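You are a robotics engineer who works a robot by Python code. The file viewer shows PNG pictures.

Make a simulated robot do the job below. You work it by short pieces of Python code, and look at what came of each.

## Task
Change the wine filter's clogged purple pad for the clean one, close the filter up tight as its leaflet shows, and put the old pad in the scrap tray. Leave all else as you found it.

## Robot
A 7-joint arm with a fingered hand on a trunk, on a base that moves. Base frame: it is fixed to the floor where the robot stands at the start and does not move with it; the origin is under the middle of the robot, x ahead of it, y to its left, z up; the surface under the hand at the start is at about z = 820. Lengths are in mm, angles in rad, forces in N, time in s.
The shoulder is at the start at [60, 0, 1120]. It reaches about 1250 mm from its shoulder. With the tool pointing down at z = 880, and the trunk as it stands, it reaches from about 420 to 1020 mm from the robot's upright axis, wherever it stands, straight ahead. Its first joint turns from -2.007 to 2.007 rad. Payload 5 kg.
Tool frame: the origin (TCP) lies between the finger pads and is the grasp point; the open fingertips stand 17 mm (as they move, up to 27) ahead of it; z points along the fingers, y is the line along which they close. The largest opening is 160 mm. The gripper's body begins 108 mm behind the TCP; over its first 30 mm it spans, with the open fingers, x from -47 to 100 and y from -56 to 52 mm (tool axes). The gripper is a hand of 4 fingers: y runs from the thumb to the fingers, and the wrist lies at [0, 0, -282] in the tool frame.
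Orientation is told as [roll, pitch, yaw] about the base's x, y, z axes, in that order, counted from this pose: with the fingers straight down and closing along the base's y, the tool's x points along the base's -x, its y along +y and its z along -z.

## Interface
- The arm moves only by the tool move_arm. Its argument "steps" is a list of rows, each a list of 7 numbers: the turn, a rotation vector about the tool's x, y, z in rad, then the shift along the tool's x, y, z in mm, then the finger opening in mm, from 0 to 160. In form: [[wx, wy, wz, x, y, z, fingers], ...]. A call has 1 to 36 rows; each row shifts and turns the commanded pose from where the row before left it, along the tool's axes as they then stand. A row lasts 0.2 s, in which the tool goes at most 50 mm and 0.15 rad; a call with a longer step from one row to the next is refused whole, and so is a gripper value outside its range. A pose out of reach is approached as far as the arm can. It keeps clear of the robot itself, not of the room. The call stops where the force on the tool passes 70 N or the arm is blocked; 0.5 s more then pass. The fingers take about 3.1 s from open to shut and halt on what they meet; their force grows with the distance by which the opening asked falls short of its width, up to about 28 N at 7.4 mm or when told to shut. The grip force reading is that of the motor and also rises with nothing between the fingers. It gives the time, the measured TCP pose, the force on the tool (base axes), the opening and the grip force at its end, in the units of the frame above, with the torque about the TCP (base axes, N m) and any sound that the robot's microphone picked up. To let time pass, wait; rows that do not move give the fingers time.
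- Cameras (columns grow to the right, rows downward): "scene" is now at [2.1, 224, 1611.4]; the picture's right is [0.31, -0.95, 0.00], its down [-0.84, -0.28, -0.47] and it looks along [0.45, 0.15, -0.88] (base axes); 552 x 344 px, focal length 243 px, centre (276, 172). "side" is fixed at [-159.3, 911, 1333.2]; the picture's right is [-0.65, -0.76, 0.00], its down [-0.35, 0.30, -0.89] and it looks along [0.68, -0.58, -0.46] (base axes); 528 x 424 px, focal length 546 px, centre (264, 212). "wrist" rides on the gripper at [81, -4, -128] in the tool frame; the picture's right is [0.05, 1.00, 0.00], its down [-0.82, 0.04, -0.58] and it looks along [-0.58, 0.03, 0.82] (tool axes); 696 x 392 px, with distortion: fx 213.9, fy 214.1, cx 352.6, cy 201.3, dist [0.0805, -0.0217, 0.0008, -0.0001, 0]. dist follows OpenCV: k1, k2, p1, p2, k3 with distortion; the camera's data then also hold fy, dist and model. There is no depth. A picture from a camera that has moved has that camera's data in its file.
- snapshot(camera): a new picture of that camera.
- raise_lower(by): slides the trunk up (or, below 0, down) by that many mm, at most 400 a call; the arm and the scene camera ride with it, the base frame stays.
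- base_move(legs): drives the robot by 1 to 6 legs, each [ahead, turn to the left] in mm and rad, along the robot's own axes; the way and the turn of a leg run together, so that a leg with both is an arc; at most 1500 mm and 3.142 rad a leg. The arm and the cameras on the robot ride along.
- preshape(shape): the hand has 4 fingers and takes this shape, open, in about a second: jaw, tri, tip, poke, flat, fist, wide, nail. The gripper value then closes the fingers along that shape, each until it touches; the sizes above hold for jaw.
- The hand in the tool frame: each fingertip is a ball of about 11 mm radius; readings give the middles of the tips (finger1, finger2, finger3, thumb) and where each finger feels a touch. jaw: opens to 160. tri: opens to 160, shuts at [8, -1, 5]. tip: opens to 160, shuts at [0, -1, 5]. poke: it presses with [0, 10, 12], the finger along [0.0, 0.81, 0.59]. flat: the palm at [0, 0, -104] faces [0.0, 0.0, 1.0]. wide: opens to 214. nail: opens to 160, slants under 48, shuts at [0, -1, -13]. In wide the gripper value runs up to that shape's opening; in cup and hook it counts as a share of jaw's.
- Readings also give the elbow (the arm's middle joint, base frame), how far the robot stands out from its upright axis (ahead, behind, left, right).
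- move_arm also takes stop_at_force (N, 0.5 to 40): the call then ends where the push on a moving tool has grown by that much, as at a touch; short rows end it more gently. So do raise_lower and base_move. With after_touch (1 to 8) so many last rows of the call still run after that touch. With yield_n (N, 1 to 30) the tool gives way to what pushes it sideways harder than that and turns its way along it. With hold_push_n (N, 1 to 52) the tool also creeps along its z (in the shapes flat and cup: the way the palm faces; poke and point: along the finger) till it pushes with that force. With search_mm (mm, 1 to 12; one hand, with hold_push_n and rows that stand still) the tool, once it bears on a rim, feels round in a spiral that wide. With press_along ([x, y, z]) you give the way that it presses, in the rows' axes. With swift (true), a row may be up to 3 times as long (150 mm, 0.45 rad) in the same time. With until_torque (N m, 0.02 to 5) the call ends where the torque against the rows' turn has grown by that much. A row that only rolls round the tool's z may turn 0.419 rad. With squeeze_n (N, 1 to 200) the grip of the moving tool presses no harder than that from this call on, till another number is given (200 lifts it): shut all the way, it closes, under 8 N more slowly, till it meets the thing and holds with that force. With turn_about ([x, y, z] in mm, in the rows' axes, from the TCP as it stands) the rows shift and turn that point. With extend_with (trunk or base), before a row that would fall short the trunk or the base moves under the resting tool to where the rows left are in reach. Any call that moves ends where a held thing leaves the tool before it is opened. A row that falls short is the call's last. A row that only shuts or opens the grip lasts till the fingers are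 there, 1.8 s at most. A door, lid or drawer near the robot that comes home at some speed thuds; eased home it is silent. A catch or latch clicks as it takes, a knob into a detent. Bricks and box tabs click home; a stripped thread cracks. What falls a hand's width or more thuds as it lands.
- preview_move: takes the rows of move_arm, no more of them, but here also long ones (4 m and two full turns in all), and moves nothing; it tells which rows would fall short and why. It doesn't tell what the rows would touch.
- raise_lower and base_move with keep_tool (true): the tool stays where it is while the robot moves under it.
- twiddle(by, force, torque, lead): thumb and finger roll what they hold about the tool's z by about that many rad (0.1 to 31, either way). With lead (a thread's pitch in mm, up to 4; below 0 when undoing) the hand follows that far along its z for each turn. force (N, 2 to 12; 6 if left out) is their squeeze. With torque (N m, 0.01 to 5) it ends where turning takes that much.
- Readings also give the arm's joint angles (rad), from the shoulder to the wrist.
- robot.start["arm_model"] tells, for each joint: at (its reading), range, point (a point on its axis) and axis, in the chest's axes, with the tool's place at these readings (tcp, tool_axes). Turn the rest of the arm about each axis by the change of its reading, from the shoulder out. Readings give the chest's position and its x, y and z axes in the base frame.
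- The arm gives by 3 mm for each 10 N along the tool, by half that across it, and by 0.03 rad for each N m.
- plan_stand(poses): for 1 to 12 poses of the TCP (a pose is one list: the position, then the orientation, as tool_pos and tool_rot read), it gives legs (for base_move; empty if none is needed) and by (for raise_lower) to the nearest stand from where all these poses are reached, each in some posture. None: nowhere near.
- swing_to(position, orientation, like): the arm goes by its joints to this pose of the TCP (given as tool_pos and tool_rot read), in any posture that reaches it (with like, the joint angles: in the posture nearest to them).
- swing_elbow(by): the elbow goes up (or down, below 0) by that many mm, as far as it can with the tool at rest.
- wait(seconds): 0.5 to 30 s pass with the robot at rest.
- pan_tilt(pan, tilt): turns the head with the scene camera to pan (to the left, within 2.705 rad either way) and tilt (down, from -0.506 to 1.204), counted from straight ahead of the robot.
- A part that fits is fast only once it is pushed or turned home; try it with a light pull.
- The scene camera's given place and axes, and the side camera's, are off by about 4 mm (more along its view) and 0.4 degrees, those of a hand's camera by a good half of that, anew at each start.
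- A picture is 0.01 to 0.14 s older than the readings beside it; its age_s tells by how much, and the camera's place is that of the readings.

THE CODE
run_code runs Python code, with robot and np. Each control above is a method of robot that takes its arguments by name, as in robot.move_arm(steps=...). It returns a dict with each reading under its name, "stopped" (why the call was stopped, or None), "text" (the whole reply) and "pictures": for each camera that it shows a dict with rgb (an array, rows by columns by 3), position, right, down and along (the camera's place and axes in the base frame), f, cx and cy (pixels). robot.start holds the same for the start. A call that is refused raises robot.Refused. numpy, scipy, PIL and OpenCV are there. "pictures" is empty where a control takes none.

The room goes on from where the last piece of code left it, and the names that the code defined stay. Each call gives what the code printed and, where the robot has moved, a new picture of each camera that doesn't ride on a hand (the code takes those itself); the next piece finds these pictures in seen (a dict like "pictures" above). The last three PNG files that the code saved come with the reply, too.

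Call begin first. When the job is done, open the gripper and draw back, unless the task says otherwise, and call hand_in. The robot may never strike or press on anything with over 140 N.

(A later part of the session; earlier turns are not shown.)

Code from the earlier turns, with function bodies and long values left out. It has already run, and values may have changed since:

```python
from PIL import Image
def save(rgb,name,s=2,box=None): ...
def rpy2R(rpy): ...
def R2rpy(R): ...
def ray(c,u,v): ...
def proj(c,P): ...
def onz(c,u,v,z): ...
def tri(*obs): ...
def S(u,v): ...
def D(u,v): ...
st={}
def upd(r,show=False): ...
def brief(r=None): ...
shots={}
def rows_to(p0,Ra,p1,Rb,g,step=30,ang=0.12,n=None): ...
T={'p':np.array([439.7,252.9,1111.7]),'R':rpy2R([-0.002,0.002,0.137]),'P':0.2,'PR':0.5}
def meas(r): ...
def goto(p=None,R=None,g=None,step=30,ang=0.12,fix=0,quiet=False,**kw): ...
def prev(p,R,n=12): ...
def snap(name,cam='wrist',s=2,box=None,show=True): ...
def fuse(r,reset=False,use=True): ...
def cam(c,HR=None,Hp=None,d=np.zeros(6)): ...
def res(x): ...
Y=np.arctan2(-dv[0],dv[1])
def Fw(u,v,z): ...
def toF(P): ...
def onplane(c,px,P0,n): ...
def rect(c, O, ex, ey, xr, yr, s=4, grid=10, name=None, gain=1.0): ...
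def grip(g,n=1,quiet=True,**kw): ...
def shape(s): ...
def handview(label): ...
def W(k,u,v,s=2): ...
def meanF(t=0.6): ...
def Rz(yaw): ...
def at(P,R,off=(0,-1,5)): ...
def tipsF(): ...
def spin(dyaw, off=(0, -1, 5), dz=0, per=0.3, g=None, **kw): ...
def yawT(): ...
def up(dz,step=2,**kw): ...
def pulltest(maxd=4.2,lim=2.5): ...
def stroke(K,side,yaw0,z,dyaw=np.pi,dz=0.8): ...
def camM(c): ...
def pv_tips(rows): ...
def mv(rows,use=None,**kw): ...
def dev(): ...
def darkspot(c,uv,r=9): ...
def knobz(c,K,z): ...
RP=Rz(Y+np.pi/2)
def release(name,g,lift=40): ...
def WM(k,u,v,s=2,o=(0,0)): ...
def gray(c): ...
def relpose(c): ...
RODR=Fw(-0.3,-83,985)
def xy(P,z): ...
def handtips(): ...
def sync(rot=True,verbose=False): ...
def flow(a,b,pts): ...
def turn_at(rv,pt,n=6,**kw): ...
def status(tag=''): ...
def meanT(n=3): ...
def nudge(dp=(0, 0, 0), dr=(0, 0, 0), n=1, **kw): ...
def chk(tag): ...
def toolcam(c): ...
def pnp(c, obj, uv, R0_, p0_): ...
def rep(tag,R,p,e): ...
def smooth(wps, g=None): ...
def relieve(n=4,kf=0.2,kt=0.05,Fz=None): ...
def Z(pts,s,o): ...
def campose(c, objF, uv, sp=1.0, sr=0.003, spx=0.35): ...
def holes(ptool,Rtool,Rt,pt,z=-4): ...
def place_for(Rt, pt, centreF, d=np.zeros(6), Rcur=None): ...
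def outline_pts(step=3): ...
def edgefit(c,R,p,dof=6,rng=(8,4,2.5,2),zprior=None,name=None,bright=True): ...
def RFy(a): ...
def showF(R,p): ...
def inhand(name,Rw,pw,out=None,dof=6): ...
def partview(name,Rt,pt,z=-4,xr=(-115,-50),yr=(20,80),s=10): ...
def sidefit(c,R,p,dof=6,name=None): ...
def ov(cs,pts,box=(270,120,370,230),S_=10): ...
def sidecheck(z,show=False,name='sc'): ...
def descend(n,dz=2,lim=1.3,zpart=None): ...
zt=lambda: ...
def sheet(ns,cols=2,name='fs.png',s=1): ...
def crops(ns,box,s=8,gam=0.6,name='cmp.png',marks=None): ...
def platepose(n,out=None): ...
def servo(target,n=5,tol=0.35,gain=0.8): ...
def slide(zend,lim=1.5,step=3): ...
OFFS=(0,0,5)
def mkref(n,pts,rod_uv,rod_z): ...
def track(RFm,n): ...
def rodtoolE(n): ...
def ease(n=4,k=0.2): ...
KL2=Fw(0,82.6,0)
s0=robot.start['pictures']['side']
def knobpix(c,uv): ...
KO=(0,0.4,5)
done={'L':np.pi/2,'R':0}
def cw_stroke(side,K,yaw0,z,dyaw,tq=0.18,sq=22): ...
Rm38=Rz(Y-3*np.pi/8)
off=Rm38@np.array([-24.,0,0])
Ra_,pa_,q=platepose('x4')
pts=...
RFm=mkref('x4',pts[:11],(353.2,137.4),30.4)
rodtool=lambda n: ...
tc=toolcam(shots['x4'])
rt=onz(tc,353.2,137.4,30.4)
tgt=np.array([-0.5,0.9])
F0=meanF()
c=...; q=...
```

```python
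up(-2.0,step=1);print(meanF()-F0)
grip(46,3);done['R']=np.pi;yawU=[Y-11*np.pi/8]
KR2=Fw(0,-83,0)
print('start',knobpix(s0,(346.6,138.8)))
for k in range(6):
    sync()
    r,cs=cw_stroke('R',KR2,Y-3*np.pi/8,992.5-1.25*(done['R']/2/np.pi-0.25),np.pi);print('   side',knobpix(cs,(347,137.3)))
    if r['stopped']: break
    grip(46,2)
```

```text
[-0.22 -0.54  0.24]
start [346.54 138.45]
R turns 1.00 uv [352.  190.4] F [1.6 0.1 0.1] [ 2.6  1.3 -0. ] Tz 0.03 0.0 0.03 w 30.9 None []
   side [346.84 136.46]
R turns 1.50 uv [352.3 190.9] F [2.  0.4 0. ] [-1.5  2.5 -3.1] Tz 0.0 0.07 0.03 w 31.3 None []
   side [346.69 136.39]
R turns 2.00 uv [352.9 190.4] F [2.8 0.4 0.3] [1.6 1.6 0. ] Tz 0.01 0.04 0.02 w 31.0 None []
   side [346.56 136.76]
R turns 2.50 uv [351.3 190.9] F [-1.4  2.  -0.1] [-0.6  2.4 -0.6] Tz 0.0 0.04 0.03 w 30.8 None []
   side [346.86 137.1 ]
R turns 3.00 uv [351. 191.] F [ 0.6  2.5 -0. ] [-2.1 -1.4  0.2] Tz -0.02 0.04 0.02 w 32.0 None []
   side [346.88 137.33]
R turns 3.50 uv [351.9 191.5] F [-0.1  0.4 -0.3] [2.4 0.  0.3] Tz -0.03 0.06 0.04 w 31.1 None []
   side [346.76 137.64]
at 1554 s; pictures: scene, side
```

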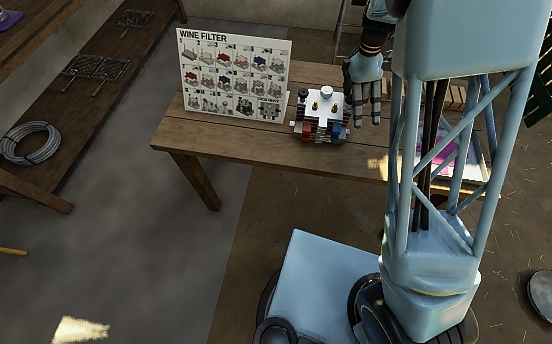

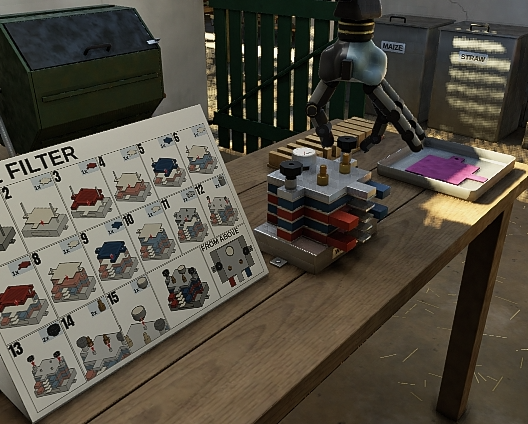

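```python
def tz(n=2):
    v=[]
    for i in range(n):
        r=upd(robot.wait(seconds=0.5));v.append(r['wrist_torque'][2])
    return float(np.mean(v))
log={'L':[],'R':[]}
def fine(side,K,yaw0,z,dmax,lim,step=0.196,regrip=True):
    if regrip:
        R=Rz(yaw0);d=yaw0-yawU[0]
        if abs(d)>1e-3: spin(d,off=KO,per=0.4)
        yawU[0]=yaw0;sync();goto(at(xy(K,z),R,KO),R,quiet=True)
        cs=snap('sc','side',show=False);snap('sv',show=False)
        grip(20,3,squeeze_n=200)
    a=0
    while a<dmax-1e-3:
        s=min(step,dmax-a);r=spin(-s,off=KO,per=0.1,dz=-1.25*s/(2*np.pi));a+=s;yawU[0]-=s;done[side]+=s
        t0=r['wrist_torque'][2];t=tz(2);F=st['r']['contact_force']
        log[side].append((done[side]/2/np.pi,t0,t))
        ex=[l for l in r['text'].split('\n') if any(k in l.lower() for k in('sound','heard','click','crack'))]
        print('%s %.3f Tz %.2f %.3f'%(side,done[side]/2/np.pi,t0,t),'F',F,'w',r['gripper_width'],'yaw err %.3f'%(((st['r']['tool_rot'][2]-yawT()+np.pi)%(2*np.pi))-np.pi),ex)
        if t>lim: return True
        if np.linalg.norm(F[:2])>4: nudge(np.r_[np.clip(0.12*np.array(F[:2]),-0.7,0.7),0])
    return False
sn=fine('R',KR2,Y-3*np.pi/8,989,np.pi,0.11);print(sn,knobpix(shots['sc'],(346.6,138)))
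```

```text
R 3.531 Tz 0.05 0.035 F [-0.9, 1.5, 0.5] w 29.6 yaw err -0.003 []
R 3.562 Tz 0.04 0.070 F [-1.5, -1.3, -1.3] w 29.4 yaw err -0.001 []
R 3.594 Tz 0.08 0.050 F [-3.0, 2.5, -0.3] w 29.4 yaw err 0.000 []
R 3.625 Tz 0.10 0.045 F [-2.9, 1.9, 0.6] w 29.4 yaw err 0.001 []
R 3.656 Tz 0.07 0.075 F [-2.5, 1.9, 0.6] w 29.4 yaw err 0.005 []
R 3.687 Tz 0.04 0.050 F [-3.4, 5.3, -0.2] w 29.4 yaw err 0.004 []
R 3.718 Tz 0.08 0.055 F [-3.2, 2.3, -0.4] w 29.4 yaw err 0.004 []
R 3.750 Tz 0.10 0.045 F [-1.9, 3.2, 0.1] w 29.4 yaw err 0.001 []
R 3.781 Tz 0.08 0.045 F [-1.4, 2.8, 0.6] w 29.4 yaw err -0.002 []
R 3.812 Tz 0.09 0.080 F [1.1, 2.9, 0.1] w 29.4 yaw err 0.000 []
R 3.843 Tz 0.11 0.045 F [-1.3, 3.3, -0.3] w 29.3 yaw err 0.000 []
R 3.874 Tz 0.09 0.090 F [-2.0, 2.0, 0.2] w 29.4 yaw err -0.001 []
R 3.906 Tz 0.10 0.070 F [1.1, 3.5, -0.1] w 29.4 yaw err 0.003 []
R 3.937 Tz 0.11 0.070 F [0.7, 2.7, -2.3] w 29.4 yaw err 0.003 []
R 3.968 Tz 0.11 0.100 F [-0.2, 3.0, -0.5] w 29.4 yaw err 0.004 []
R 3.999 Tz 0.15 0.060 F [1.4, 4.1, -0.2] w 29.4 yaw err 0.000 []
R 4.000 Tz 0.12 0.060 F [1.2, 3.8, -0.6] w 29.4 yaw err 0.006 []
False [346.59 138.01]
at 1592 s; pictures: scene, side
```

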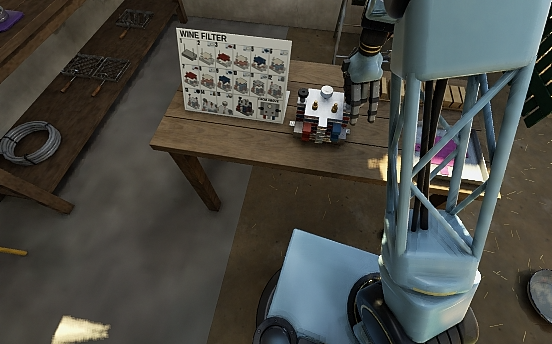

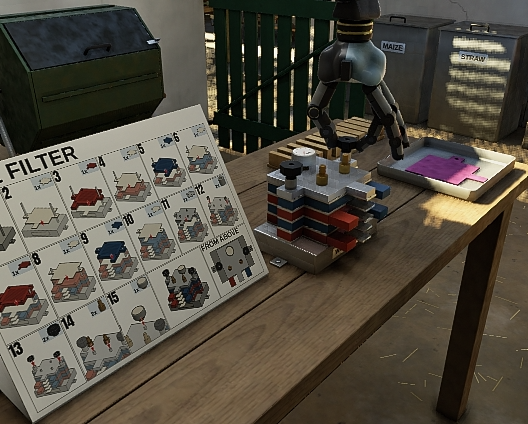

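```python
def switch(K,yaw0,z):
    grip(46,3);sync();up(50,step=8)
    goto(Fw(-20,0,1045),T['R'],quiet=True,step=25)
    d=yaw0-yawU[0]
    if abs(d)>1e-3: spin(d,off=KO,per=0.35)
    yawU[0]=yaw0;R=Rz(yaw0)
    goto(at(xy(K,1040),R,KO),R,quiet=True,step=25);sync()
    goto(at(xy(K,1012),R,KO),R,quiet=True,step=8)
    r=goto(at(xy(K,z),R,KO),R,quiet=True,step=4,stop_at_force=4);brief(r)
    return r
r=switch(KL2,Y+5*np.pi/8,989)
c=snap('sv',show=False);crops(['sv'],(305,135,395,220),s=8,gam=0.6)
```

```text
t 1605.7 pos [441.0, 339.3, 995.3] rot [-0.001, 0.002, 2.113] F [0.6, -0.4, -0.6] T [-0.03, -0.01, 0.03] w 46.3 gf 0.0 stop None
    joints allow a turn about the tool's z of: [6.283, -0.698]
at 1606 s; pictures: scene, side, cmp.png
```

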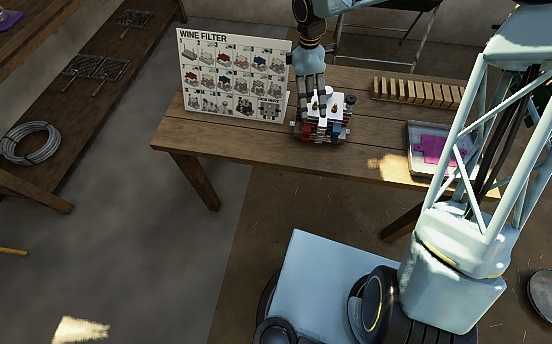

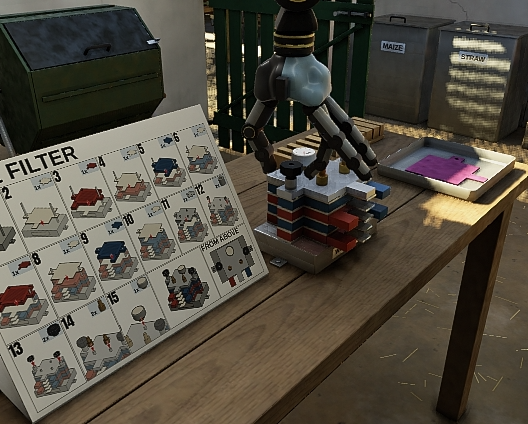

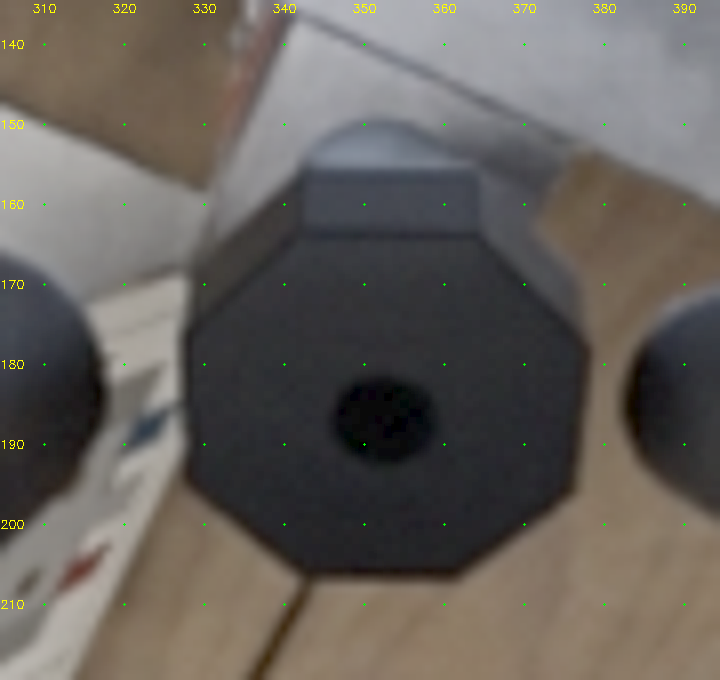

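```python
def centre(ztop=996.5):
    for i in range(3):
        c=snap('sv',show=False);uv=darkspot(c,(351,189),r=10);zk=0.5*(st['p'][2]+T['p'][2])-ztop;e=onz(toolcam(c),*uv,zk)[:2]-[0,0.5]
        if np.linalg.norm(e)<0.9: break
        nudge(T['R']@np.r_[np.clip(e*0.6,-2,2),0]);upd(robot.wait(seconds=0.5))
    return uv.round(1),e.round(1)
def regrip(K,yaw0,z):
    if st['gc']<40: grip(46,2)
    R=Rz(yaw0);d=yaw0-yawU[0]
    if abs(d)>1e-3: spin(d,off=KO,per=0.4)
    yawU[0]=yaw0;sync();goto(at(xy(K,z),R,KO),R,quiet=True)
    print('  centre',centre());snap('sc','side',show=False)
    grip(20,3,squeeze_n=200)
for k in range(3):
    regrip(KL2,Y+5*np.pi/8,988.5);print('  side',knobpix(shots['sc'],(291,164)))
    sn=fine('L',KL2,None,None,np.pi/2,0.11,step=np.pi/8 if k<2 else np.pi/16,regrip=False)
    if sn: break
```

```text
centre (array([350.9, 188.2]), array([0.6, 0.2]))
  side [290.78 163.59]
L 3.312 Tz 0.04 0.005 F [-0.3, -0.8, 0.0] w 30.0 yaw err 0.004 []
L 3.375 Tz 0.05 0.050 F [3.4, 1.8, 1.7] w 30.0 yaw err -0.003 []
L 3.437 Tz 0.02 0.050 F [2.5, 1.5, 0.2] w 30.0 yaw err 0.001 []
L 3.500 Tz 0.07 0.075 F [2.6, -3.1, -0.5] w 30.0 yaw err -0.003 []
  centre (array([349.7, 189.3]), array([-0. , -0.7]))
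  side [290.69 163.75]
L 3.562 Tz 0.07 0.055 F [-0.5, -0.7, -0.4] w 30.2 yaw err 0.001 []
L 3.625 Tz 0.05 0.055 F [1.2, 0.3, -2.6] w 29.9 yaw err 0.002 []
L 3.687 Tz 0.10 0.065 F [4.0, -1.6, -1.9] w 29.7 yaw err 0.001 []
L 3.750 Tz 0.10 0.065 F [1.5, 1.8, -3.2] w 29.7 yaw err 0.005 []
  centre (array([350. , 189.5]), array([-0.3, -0.4]))
  side [290.47 163.86]
L 3.781 Tz 0.08 0.060 F [-1.6, 0.0, 0.0] w 32.2 yaw err 0.002 []
L 3.812 Tz 0.10 0.075 F [2.9, 1.6, -0.3] w 32.2 yaw err 0.003 []
L 3.844 Tz 0.12 0.090 F [3.0, 0.5, -0.5] w 32.2 yaw err 0.004 []
L 3.875 Tz 0.07 0.120 F [2.2, 0.9, 0.7] w 32.2 yaw err 0.002 []
at 1646 s; pictures: scene, side
```

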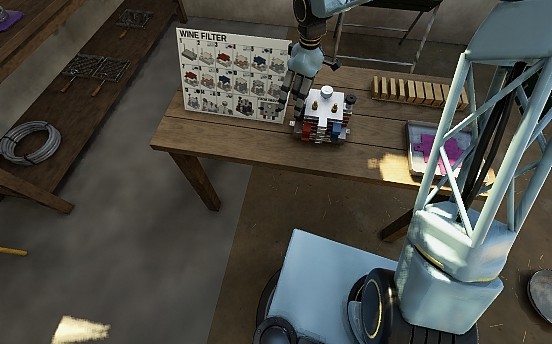

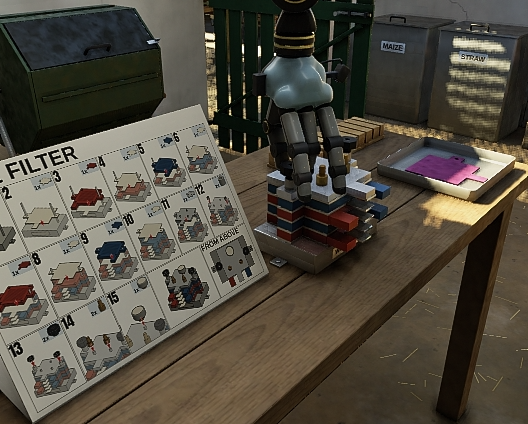

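```python
sn=fine('L',KL2,None,None,yawU[0]-(Y+np.pi/8),0.2,step=np.pi/16,regrip=False)
if not sn:
    regrip(KL2,Y+5*np.pi/8,988.3);print('  side',knobpix(shots['sc'],(291,164)))
    sn=fine('L',KL2,None,None,np.pi/2,0.2,step=np.pi/24,regrip=False)
print(sn)
```

```text
L 3.906 Tz 0.11 0.125 F [2.3, -1.9, -0.7] w 32.2 yaw err -0.001 []
L 3.937 Tz 0.13 0.105 F [3.4, 0.6, 0.3] w 32.2 yaw err 0.004 []
L 3.969 Tz 0.13 0.145 F [4.2, -2.4, -0.2] w 32.2 yaw err 0.005 []
L 4.000 Tz 0.16 0.160 F [3.8, 0.0, -0.7] w 32.2 yaw err 0.004 []
  centre (array([350.9, 189.6]), array([-0. ,  0.2]))
  side [290.59 164.23]
L 4.021 Tz 0.28 0.275 F [0.1, 0.1, 0.3] w 29.7 yaw err 0.011 []
True
at 1663 s; pictures: scene, side
```

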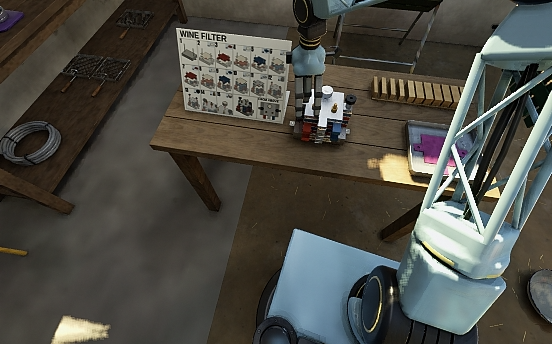

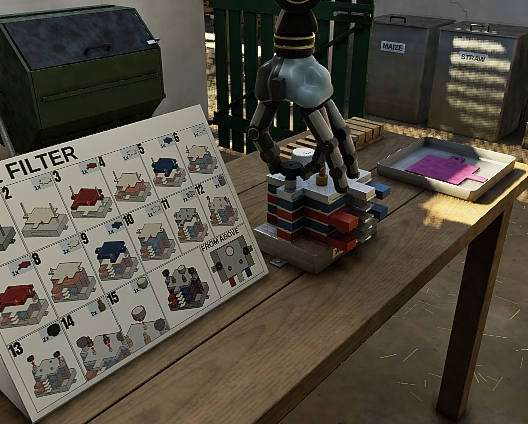

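```python
snap('y0',show=False)
for i in range(4):
    sn=fine('L',KL2,None,None,0.04,0.38,step=0.04,regrip=False)
    if sn: break
snap('y1',show=False)
print(st['r']['text'])
grip(46,3);snap('y2',show=False);print(meanT(1))
crops(['y0','y1','y2'],(310,140,392,220),s=7,gam=0.6)
```

```text
L 4.027 Tz 0.54 0.505 F [-1.1, 2.3, 0.4] w 30.0 yaw err 0.015 []
time_s: 1664.3
tool_pos: [441.2, 338.7, 994.2]
tool_rot: [0.002, 0.001, 1.956]
contact_force: [-1.1, 2.3, 0.4]
mean force: [-1.61, 2.3, -0.23]
wrist_torque: [-0.02, 0.01, 0.52]
gripper_width: 30.0
grasp_force: 27.8
shape: tip
fingertips: [[30.5, 93.5, 4.3], [0.0, 25.1, 6.2], [-30.9, 95.9, 5.0], [-0.3, -26.5, 3.7]]
touch: [-, [-0.8, 18.3, 5.7], -, [1.2, -17.5, 4.1]]
joint angles: [-0.03, 0.634, 0.689, 1.712, -0.473, 0.972, -2.63]
elbow: [176.0, 37.0, 1503.9]
trunk travel left (down, up): [-476.0, 514.0]
robot x, y, heading: [-203.4, 2.6, 0.001]
stands out: [728.0, 310.0, 406.0, 350.0]
chest position: [-203.9, 1.1, 1121.1]
chest axes: [[1.0, 0.0, -0.0001], [0.0, 1.0, -0.0004], [0.0001, 0.0004, 1.0]]
head pan, tilt: [0.319, 1.075]
(array([-0.11,  0.03, -0.17]), array([-0.01, -0.02, -0.01]))
at 1667 s; pictures: scene, side, cmp.png
```

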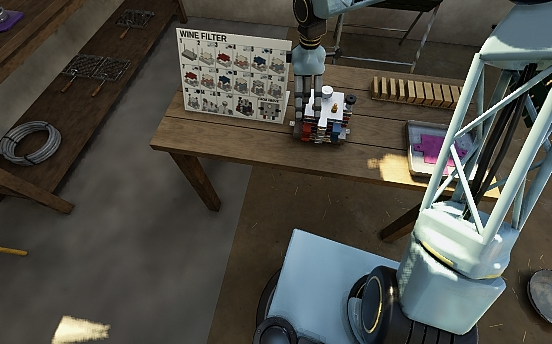

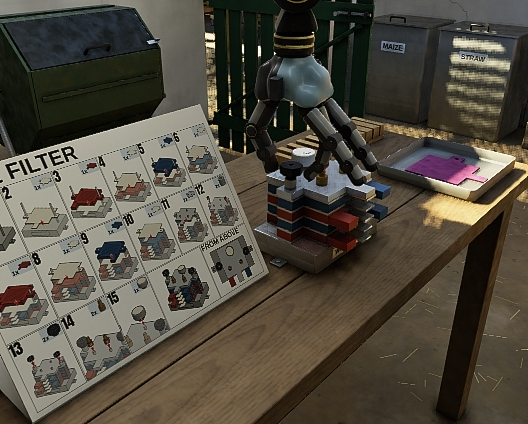

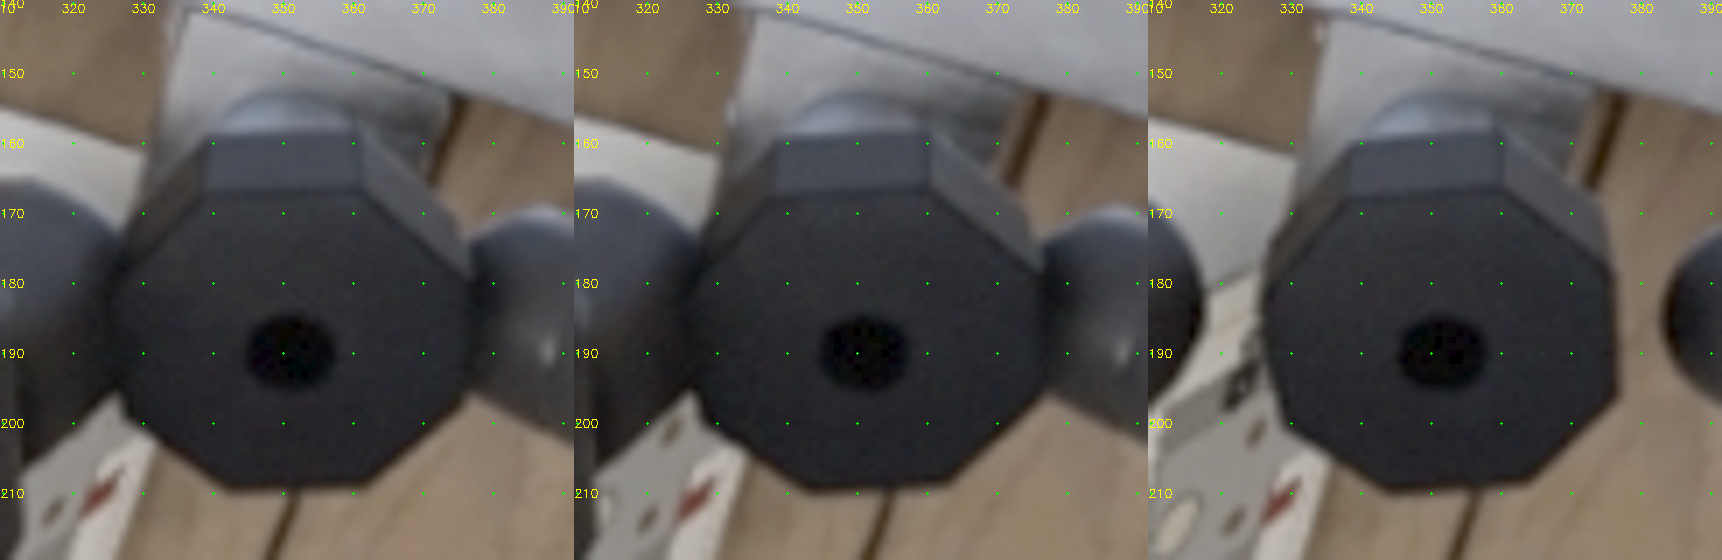

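```python
r=switch(KR2,Y-3*np.pi/8,988.5)
regrip(KR2,Y-3*np.pi/8,988.5);print('  side',knobpix(shots['sc'],(346.6,138.4)))
sn=fine('R',KR2,None,None,np.pi/2,0.22,step=0.06,regrip=False);print(sn)
snap('y3',show=False);crops(['sv','y3'],(310,140,392,220),s=7,gam=0.6)
```

```text
t 1676.7 pos [466.3, 174.9, 994.0] rot [-0.002, 0.003, -1.033] F [0.4, -0.1, 0.0] T [0.02, 0.02, 0.01] w 46.3 gf 0.0 stop None
    joints allow a turn about the tool's z of: [4.189, -3.665]
  centre (array([351.4, 188.6]), array([0.5, 0.6]))
  side [346.65 138.32]
R 4.010 Tz 0.12 0.125 F [1.5, 1.8, -0.4] w 31.6 yaw err 0.002 []
R 4.019 Tz 0.15 0.140 F [2.3, 1.8, 0.1] w 31.5 yaw err 0.006 []
R 4.029 Tz 0.14 0.165 F [3.3, 0.4, 0.0] w 31.5 yaw err 0.008 []
R 4.038 Tz 0.14 0.160 F [2.2, 0.3, 0.0] w 31.5 yaw err 0.003 []
R 4.048 Tz 0.14 0.130 F [3.2, 3.3, 0.4] w 31.5 yaw err 0.006 []
R 4.057 Tz 0.13 0.145 F [-2.4, 3.3, 0.1] w 31.5 yaw err 0.005 []
R 4.067 Tz 0.17 0.160 F [-1.5, -0.4, 0.6] w 31.5 yaw err 0.007 []
R 4.076 Tz 0.16 0.175 F [-0.9, 0.6, 0.4] w 31.5 yaw err 0.008 []
R 4.086 Tz 0.17 0.165 F [-2.1, -3.5, 0.6] w 31.1 yaw err 0.003 []
R 4.095 Tz 0.18 0.155 F [2.8, 0.1, -1.2] w 30.7 yaw err 0.007 []
R 4.105 Tz 0.18 0.100 F [2.0, 0.6, 0.1] w 30.6 yaw err 0.004 []
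R 4.115 Tz 0.11 0.155 F [0.1, -0.7, -0.6] w 30.6 yaw err 0.007 []
R 4.124 Tz 0.15 0.190 F [2.3, 0.8, -0.7] w 30.6 yaw err 0.012 []
R 4.134 Tz 0.22 0.185 F [0.9, -0.5, -0.4] w 30.6 yaw err 0.008 []
R 4.143 Tz 0.16 0.185 F [3.1, -1.6, -0.1] w 30.6 yaw err 0.005 []
R 4.153 Tz 0.24 0.190 F [-1.0, -0.7, -0.2] w 30.6 yaw err 0.010 []
R 4.162 Tz 0.58 0.560 F [-1.5, -1.0, -0.5] w 30.6 yaw err 0.019 []
True
at 1706 s; pictures: scene, side, cmp.png
```

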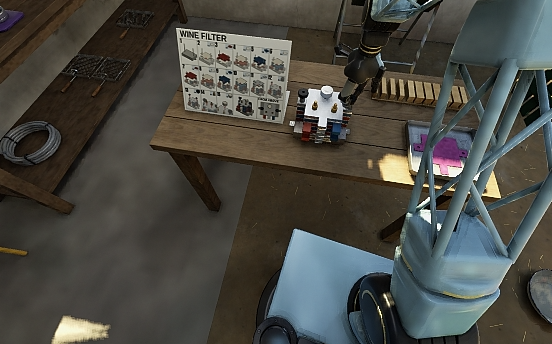

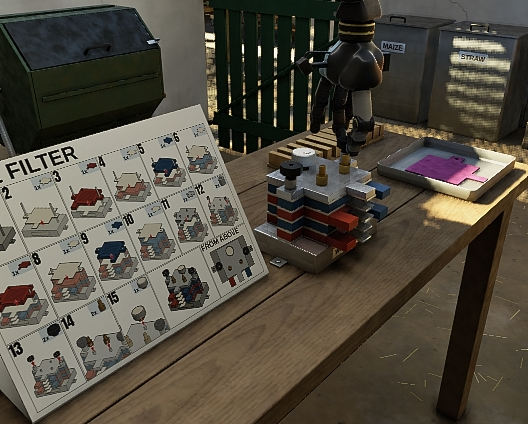

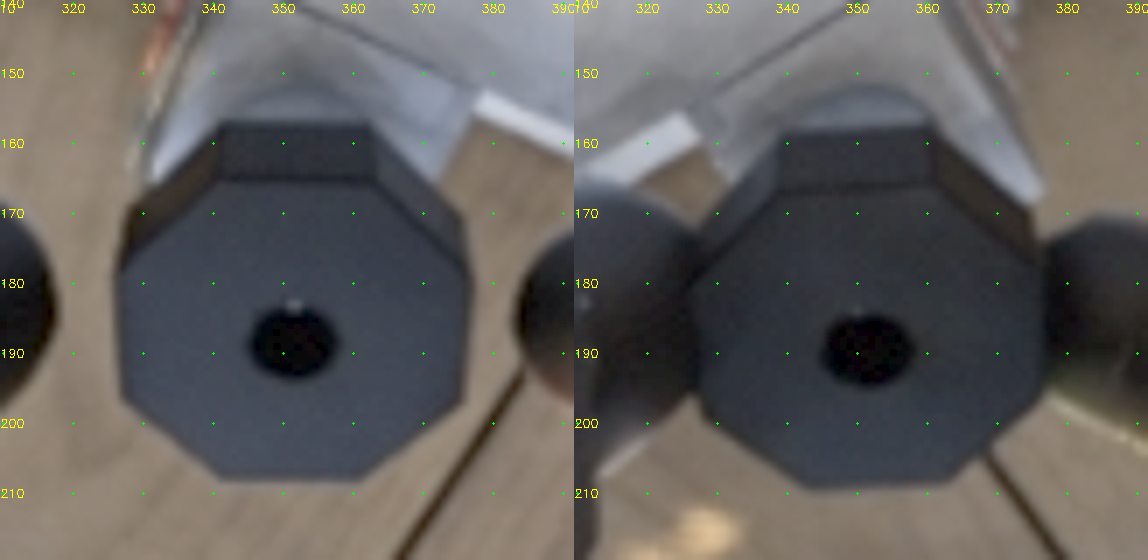

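```python
print([l for l in st['r']['text'].split('\n') if l.split(':')[0] not in('time_s','tool_pos','tool_rot','contact_force','mean force','wrist_torque','gripper_width','grasp_force','shape','fingertips','touch','joint angles','elbow','trunk travel left (down, up)','robot x, y, heading','stands out','chest position','chest axes','head pan, tilt')])
r=switch(KL2,Y+5*np.pi/8-0.04,988.3)
regrip(KL2,Y+5*np.pi/8-0.04,988.3);print('  side',knobpix(shots['sc'],(291,164)),knobpix(shots['sc'],(346.6,138.4)))
sn=fine('L',KL2,None,None,0.4,0.33,step=0.03,regrip=False);print(sn)
snap('y3',show=False)
grip(46,3);snap('y4',show=False)
crops(['sv','y3','y4'],(310,140,392,220),s=7,gam=0.6)
```

```text
[]
t 1718.6 pos [440.6, 339.0, 992.7] rot [-0.002, 0.0, 2.069] F [0.2, 0.7, 0.7] T [0.0, -0.03, -0.01] w 47.2 gf 0.0 stop None
    joints allow a turn about the tool's z of: [6.283, -0.698]
  centre (array([350.9, 190.1]), array([-0.2,  0.2]))
  side [290.73 164.22] [348.77 137.89]
L 4.032 Tz 0.12 0.125 F [-1.0, -1.7, -0.3] w 30.1 yaw err 0.001 []
L 4.037 Tz 0.32 0.305 F [1.1, 0.3, -3.2] w 29.7 yaw err 0.008 []
L 4.042 Tz 0.51 0.460 F [2.0, -0.3, -0.2] w 29.7 yaw err 0.018 []
True
at 1728 s; pictures: scene, side, cmp.png
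```

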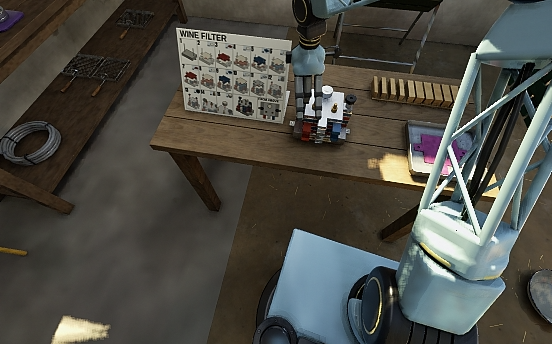

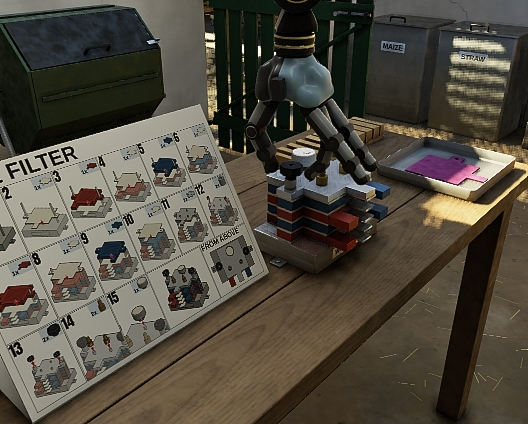

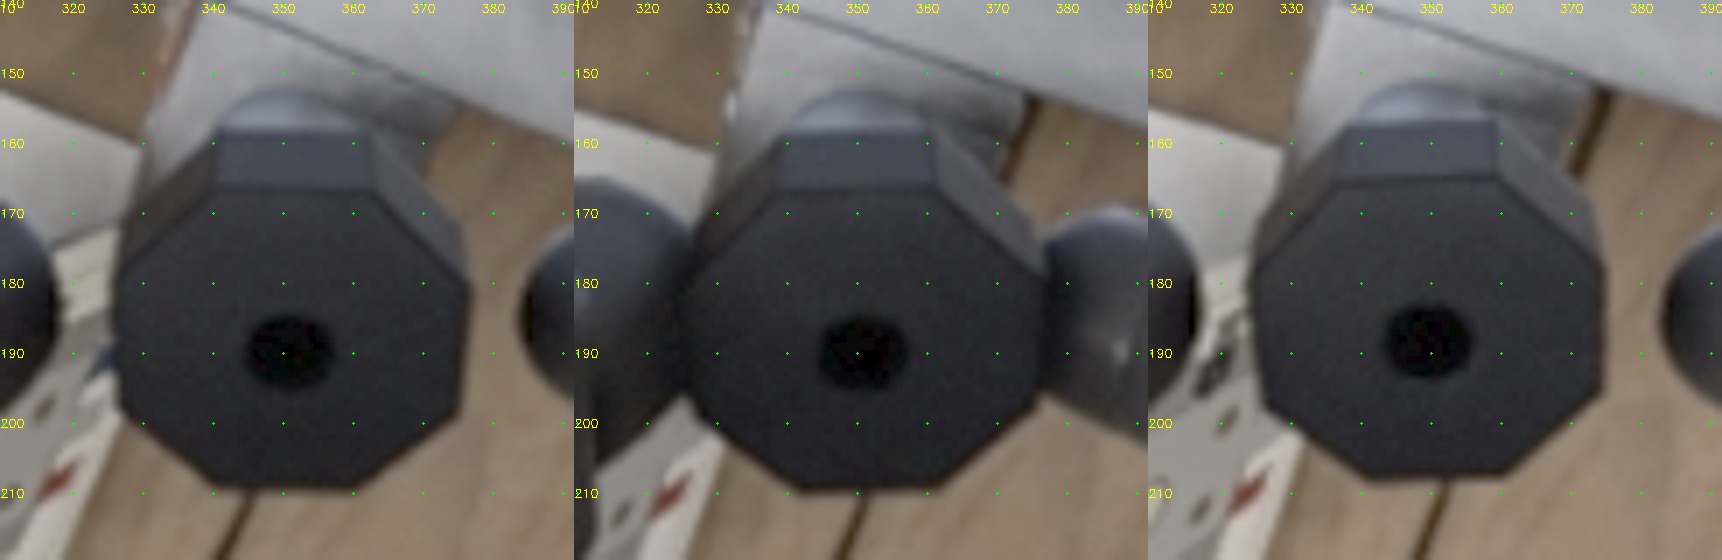

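```python
sync();up(60,step=8)
goto(Fw(-20,0,1060),T['R'],quiet=True,step=25)
spin(Y-yawU[0],off=KO,per=0.35);yawU[0]=Y
shape('jaw');sync()
m1=shots['m1'];m2=shots['m2']
goto(m1['Tp'],m1['TR'],quiet=True);snap('z1',show=False)
goto(Fw(-120,0,1050),m2['TR'],quiet=True);goto(Fw(-150,0,985),m2['TR'],quiet=True,step=10);snap('z2')
Image.fromarray(np.hstack([np.array(Image.fromarray(shots[n]['rgb'][:230,200:500]).resize((900,690),Image.LANCZOS)) for n in ('m1','z1')])).save('cmp.png')
```

```text
at 1738 s; pictures: scene, side, z2.png, cmp.png
```

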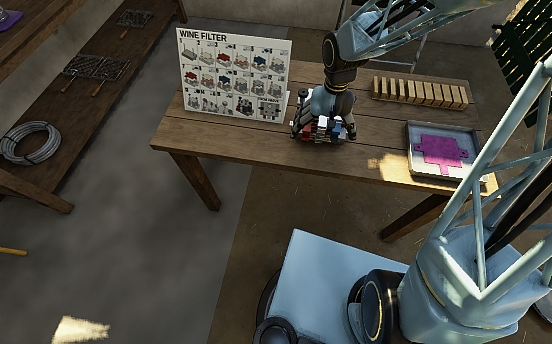

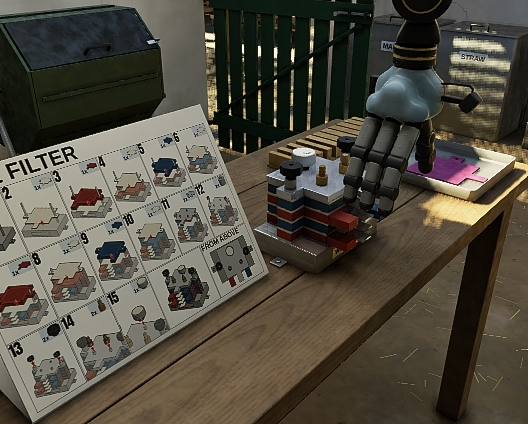

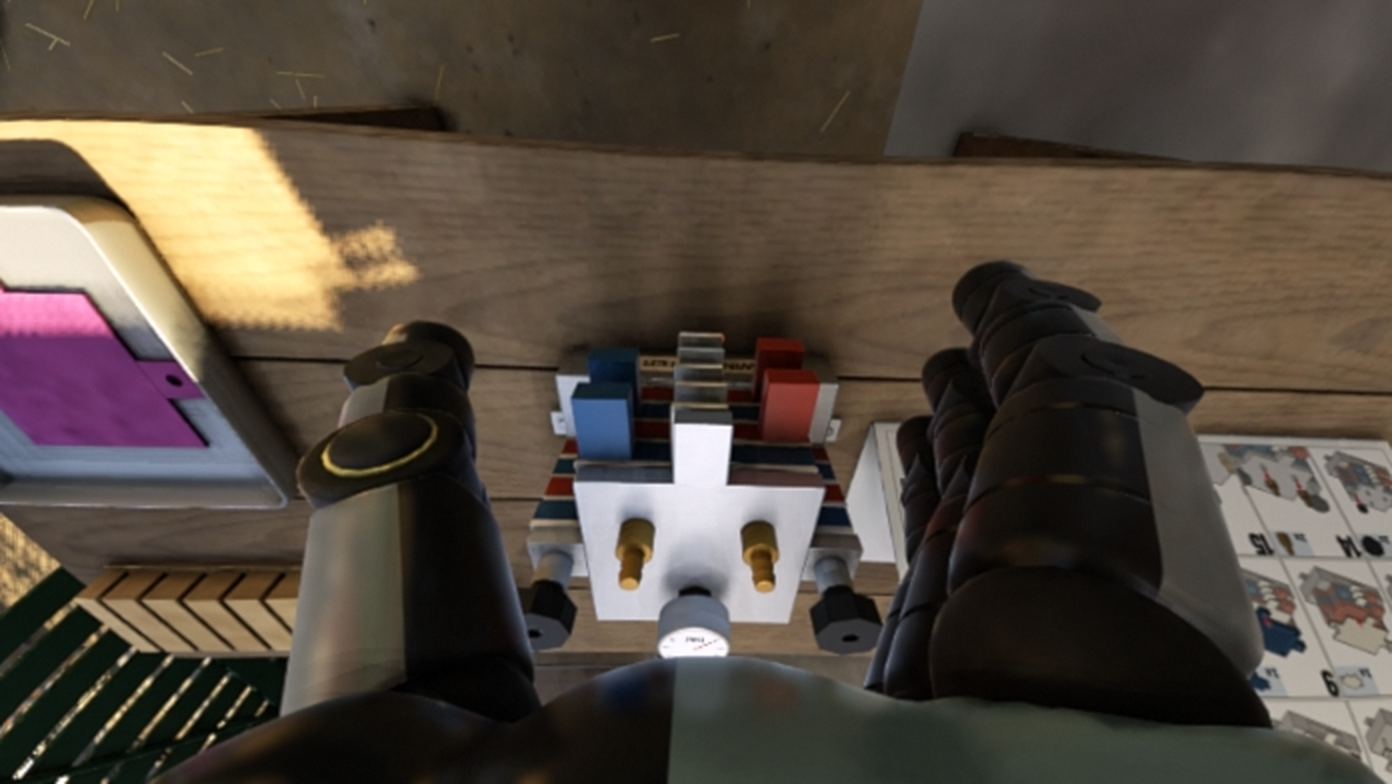

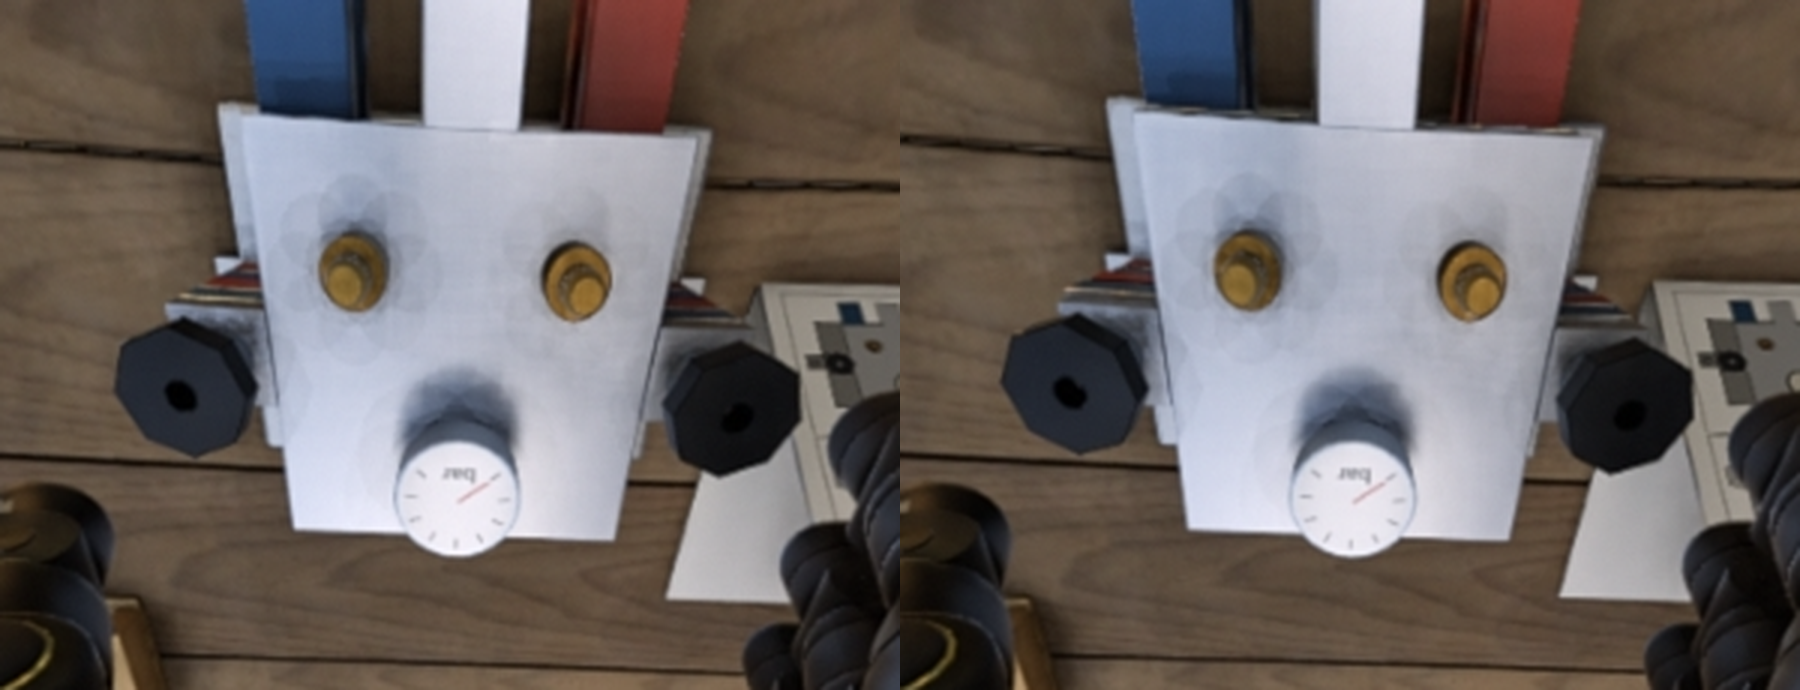

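```python
goto(Fw(-150,0,1080),quiet=True,step=20)
goto(Fw(-200,-180,1130),quiet=True,step=20);brief()
upd(robot.wait(seconds=3))
cs=snap('zs','side',show=False)
def big(c,box,s): return np.array(Image.fromarray(c['rgb']).crop(box).resize(((box[2]-box[0])*s,(box[3]-box[1])*s),Image.LANCZOS))
Image.fromarray(np.hstack([big(s0,(0,60,528,424),2),big(cs,(0,60,528,424),2)])).save('cmp.png')
Image.fromarray(np.hstack([big(s0,(245,125,400,280),6),big(cs,(245,125,400,280),6)])).save('c2.png')
print(knobpix(s0,(291,164)),knobpix(cs,(291,164)),knobpix(s0,(346.6,138.4)),knobpix(cs,(346.6,138.4)))
```

```text
t 1742.1 pos [283.3, 53.6, 1126.3] rot [0.008, -0.001, 0.14] F [0.1, -0.5, -0.2] T [0.0, 0.01, -0.01] w 159.9 gf 0.1 stop None
    joints allow a turn about the tool's z of: [4.538, -1.396]
[291.03 164.28] [290.74 164.19] [346.46 138.38] [346.56 138.41]
at 1745 s; pictures: scene, side, c2.png
```

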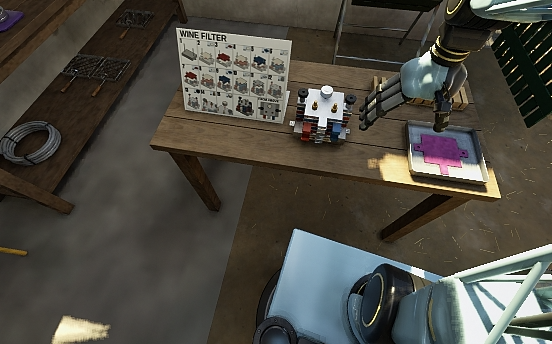

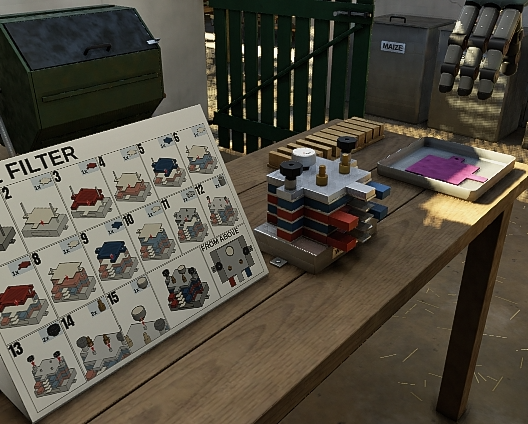

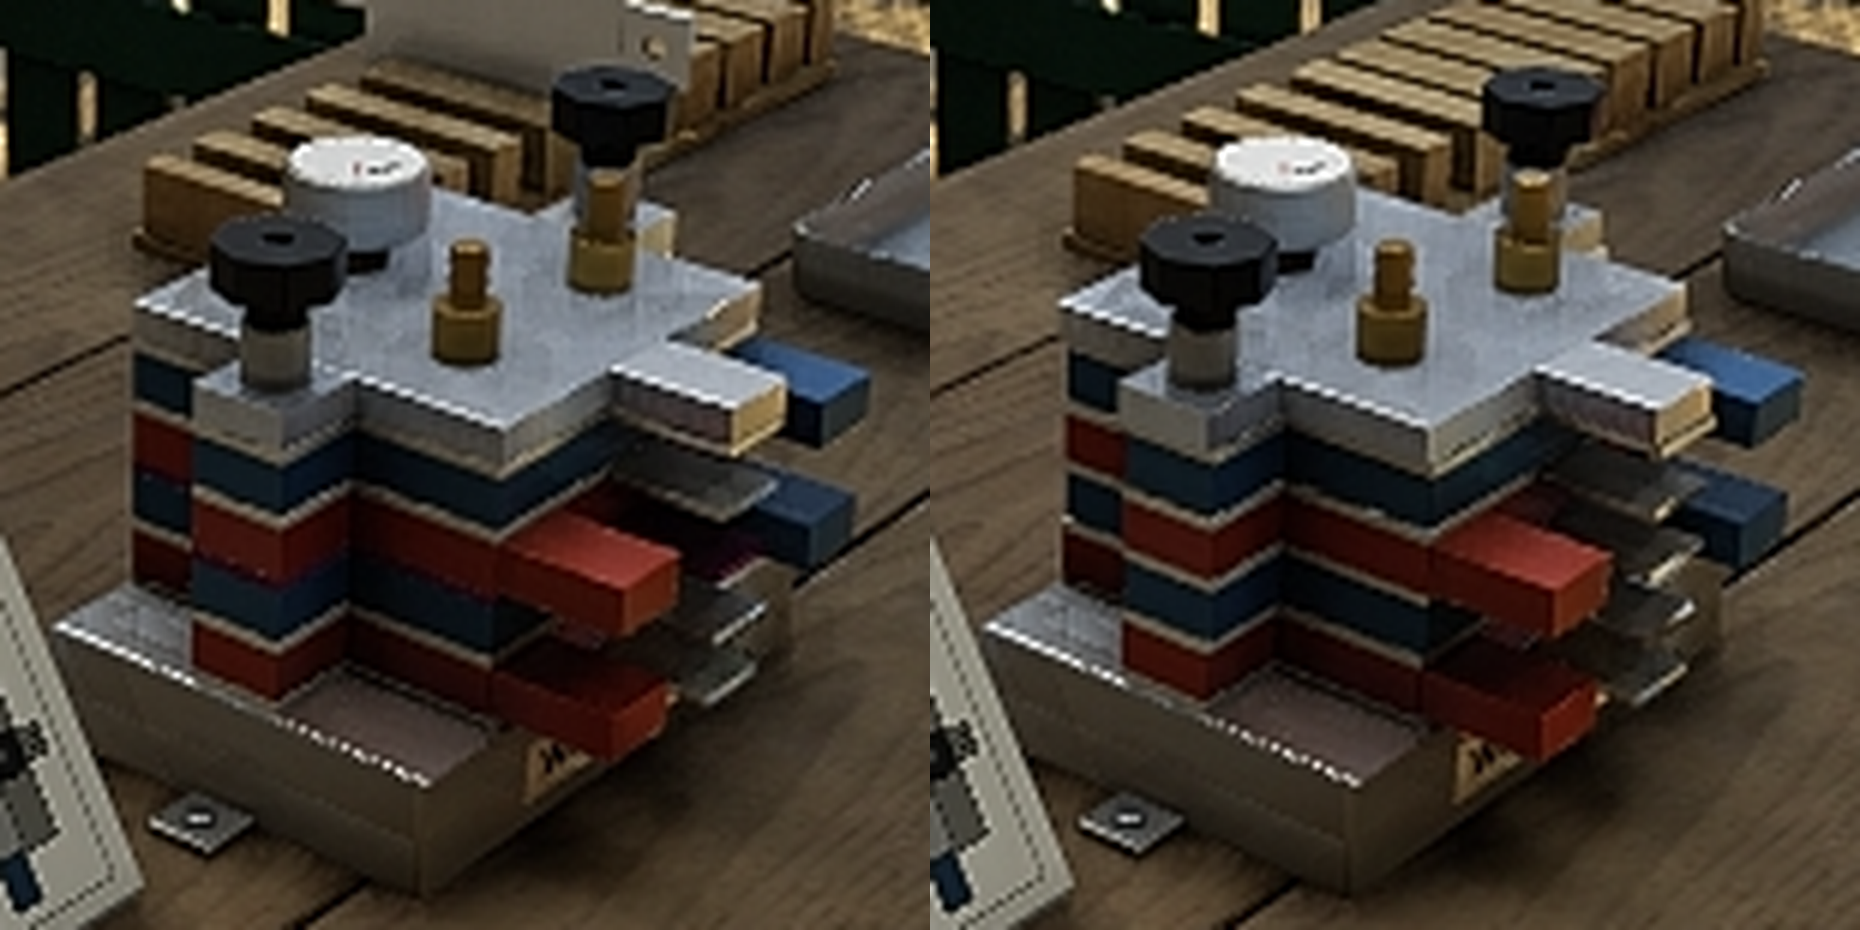

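```python
Image.fromarray(np.hstack([s0['rgb'],cs['rgb']])).resize((1690,678),Image.LANCZOS).save('all.png')
```

```text
at 1745 s; pictures: all.png
```

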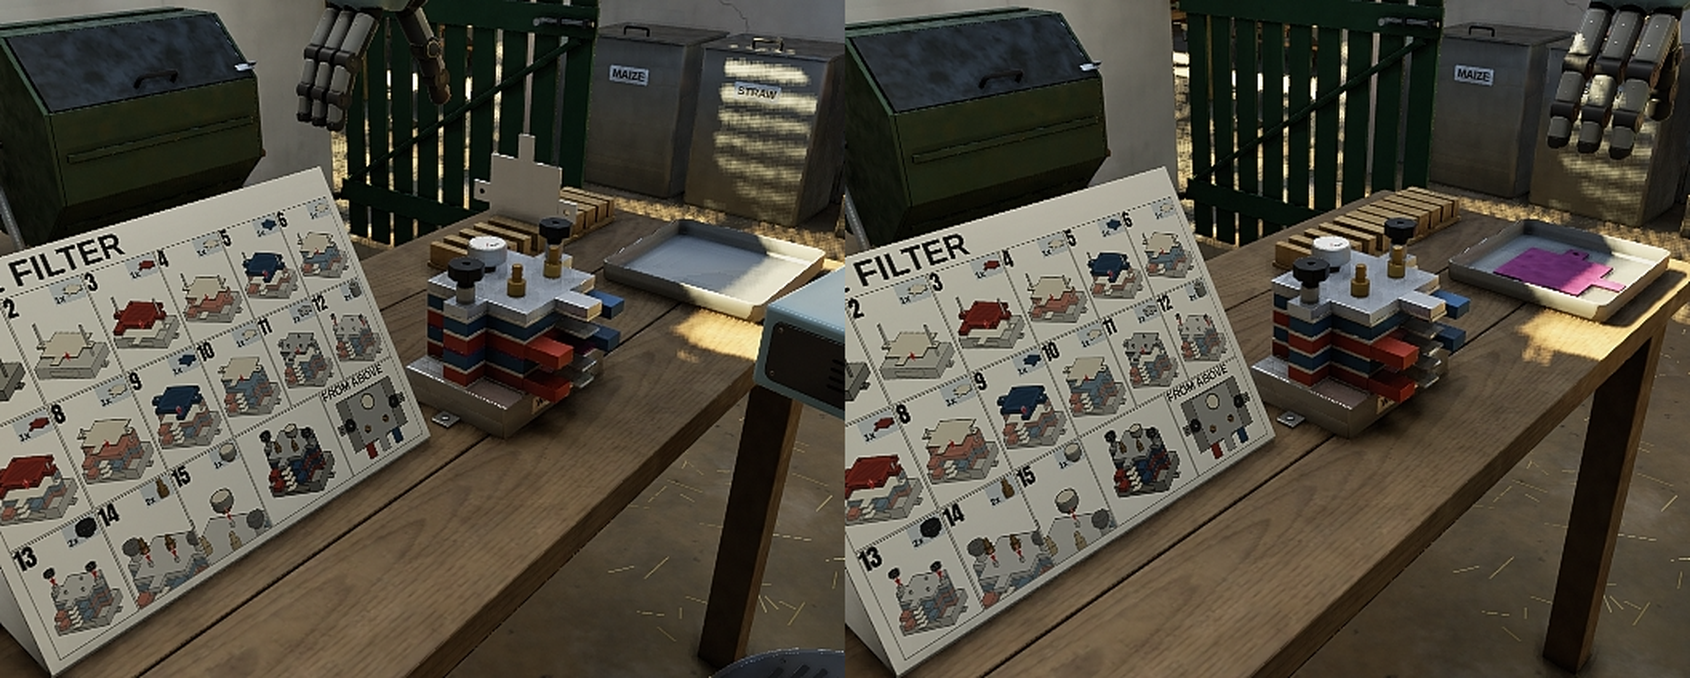

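Request:
hand_in()

```text
Handed in.
```

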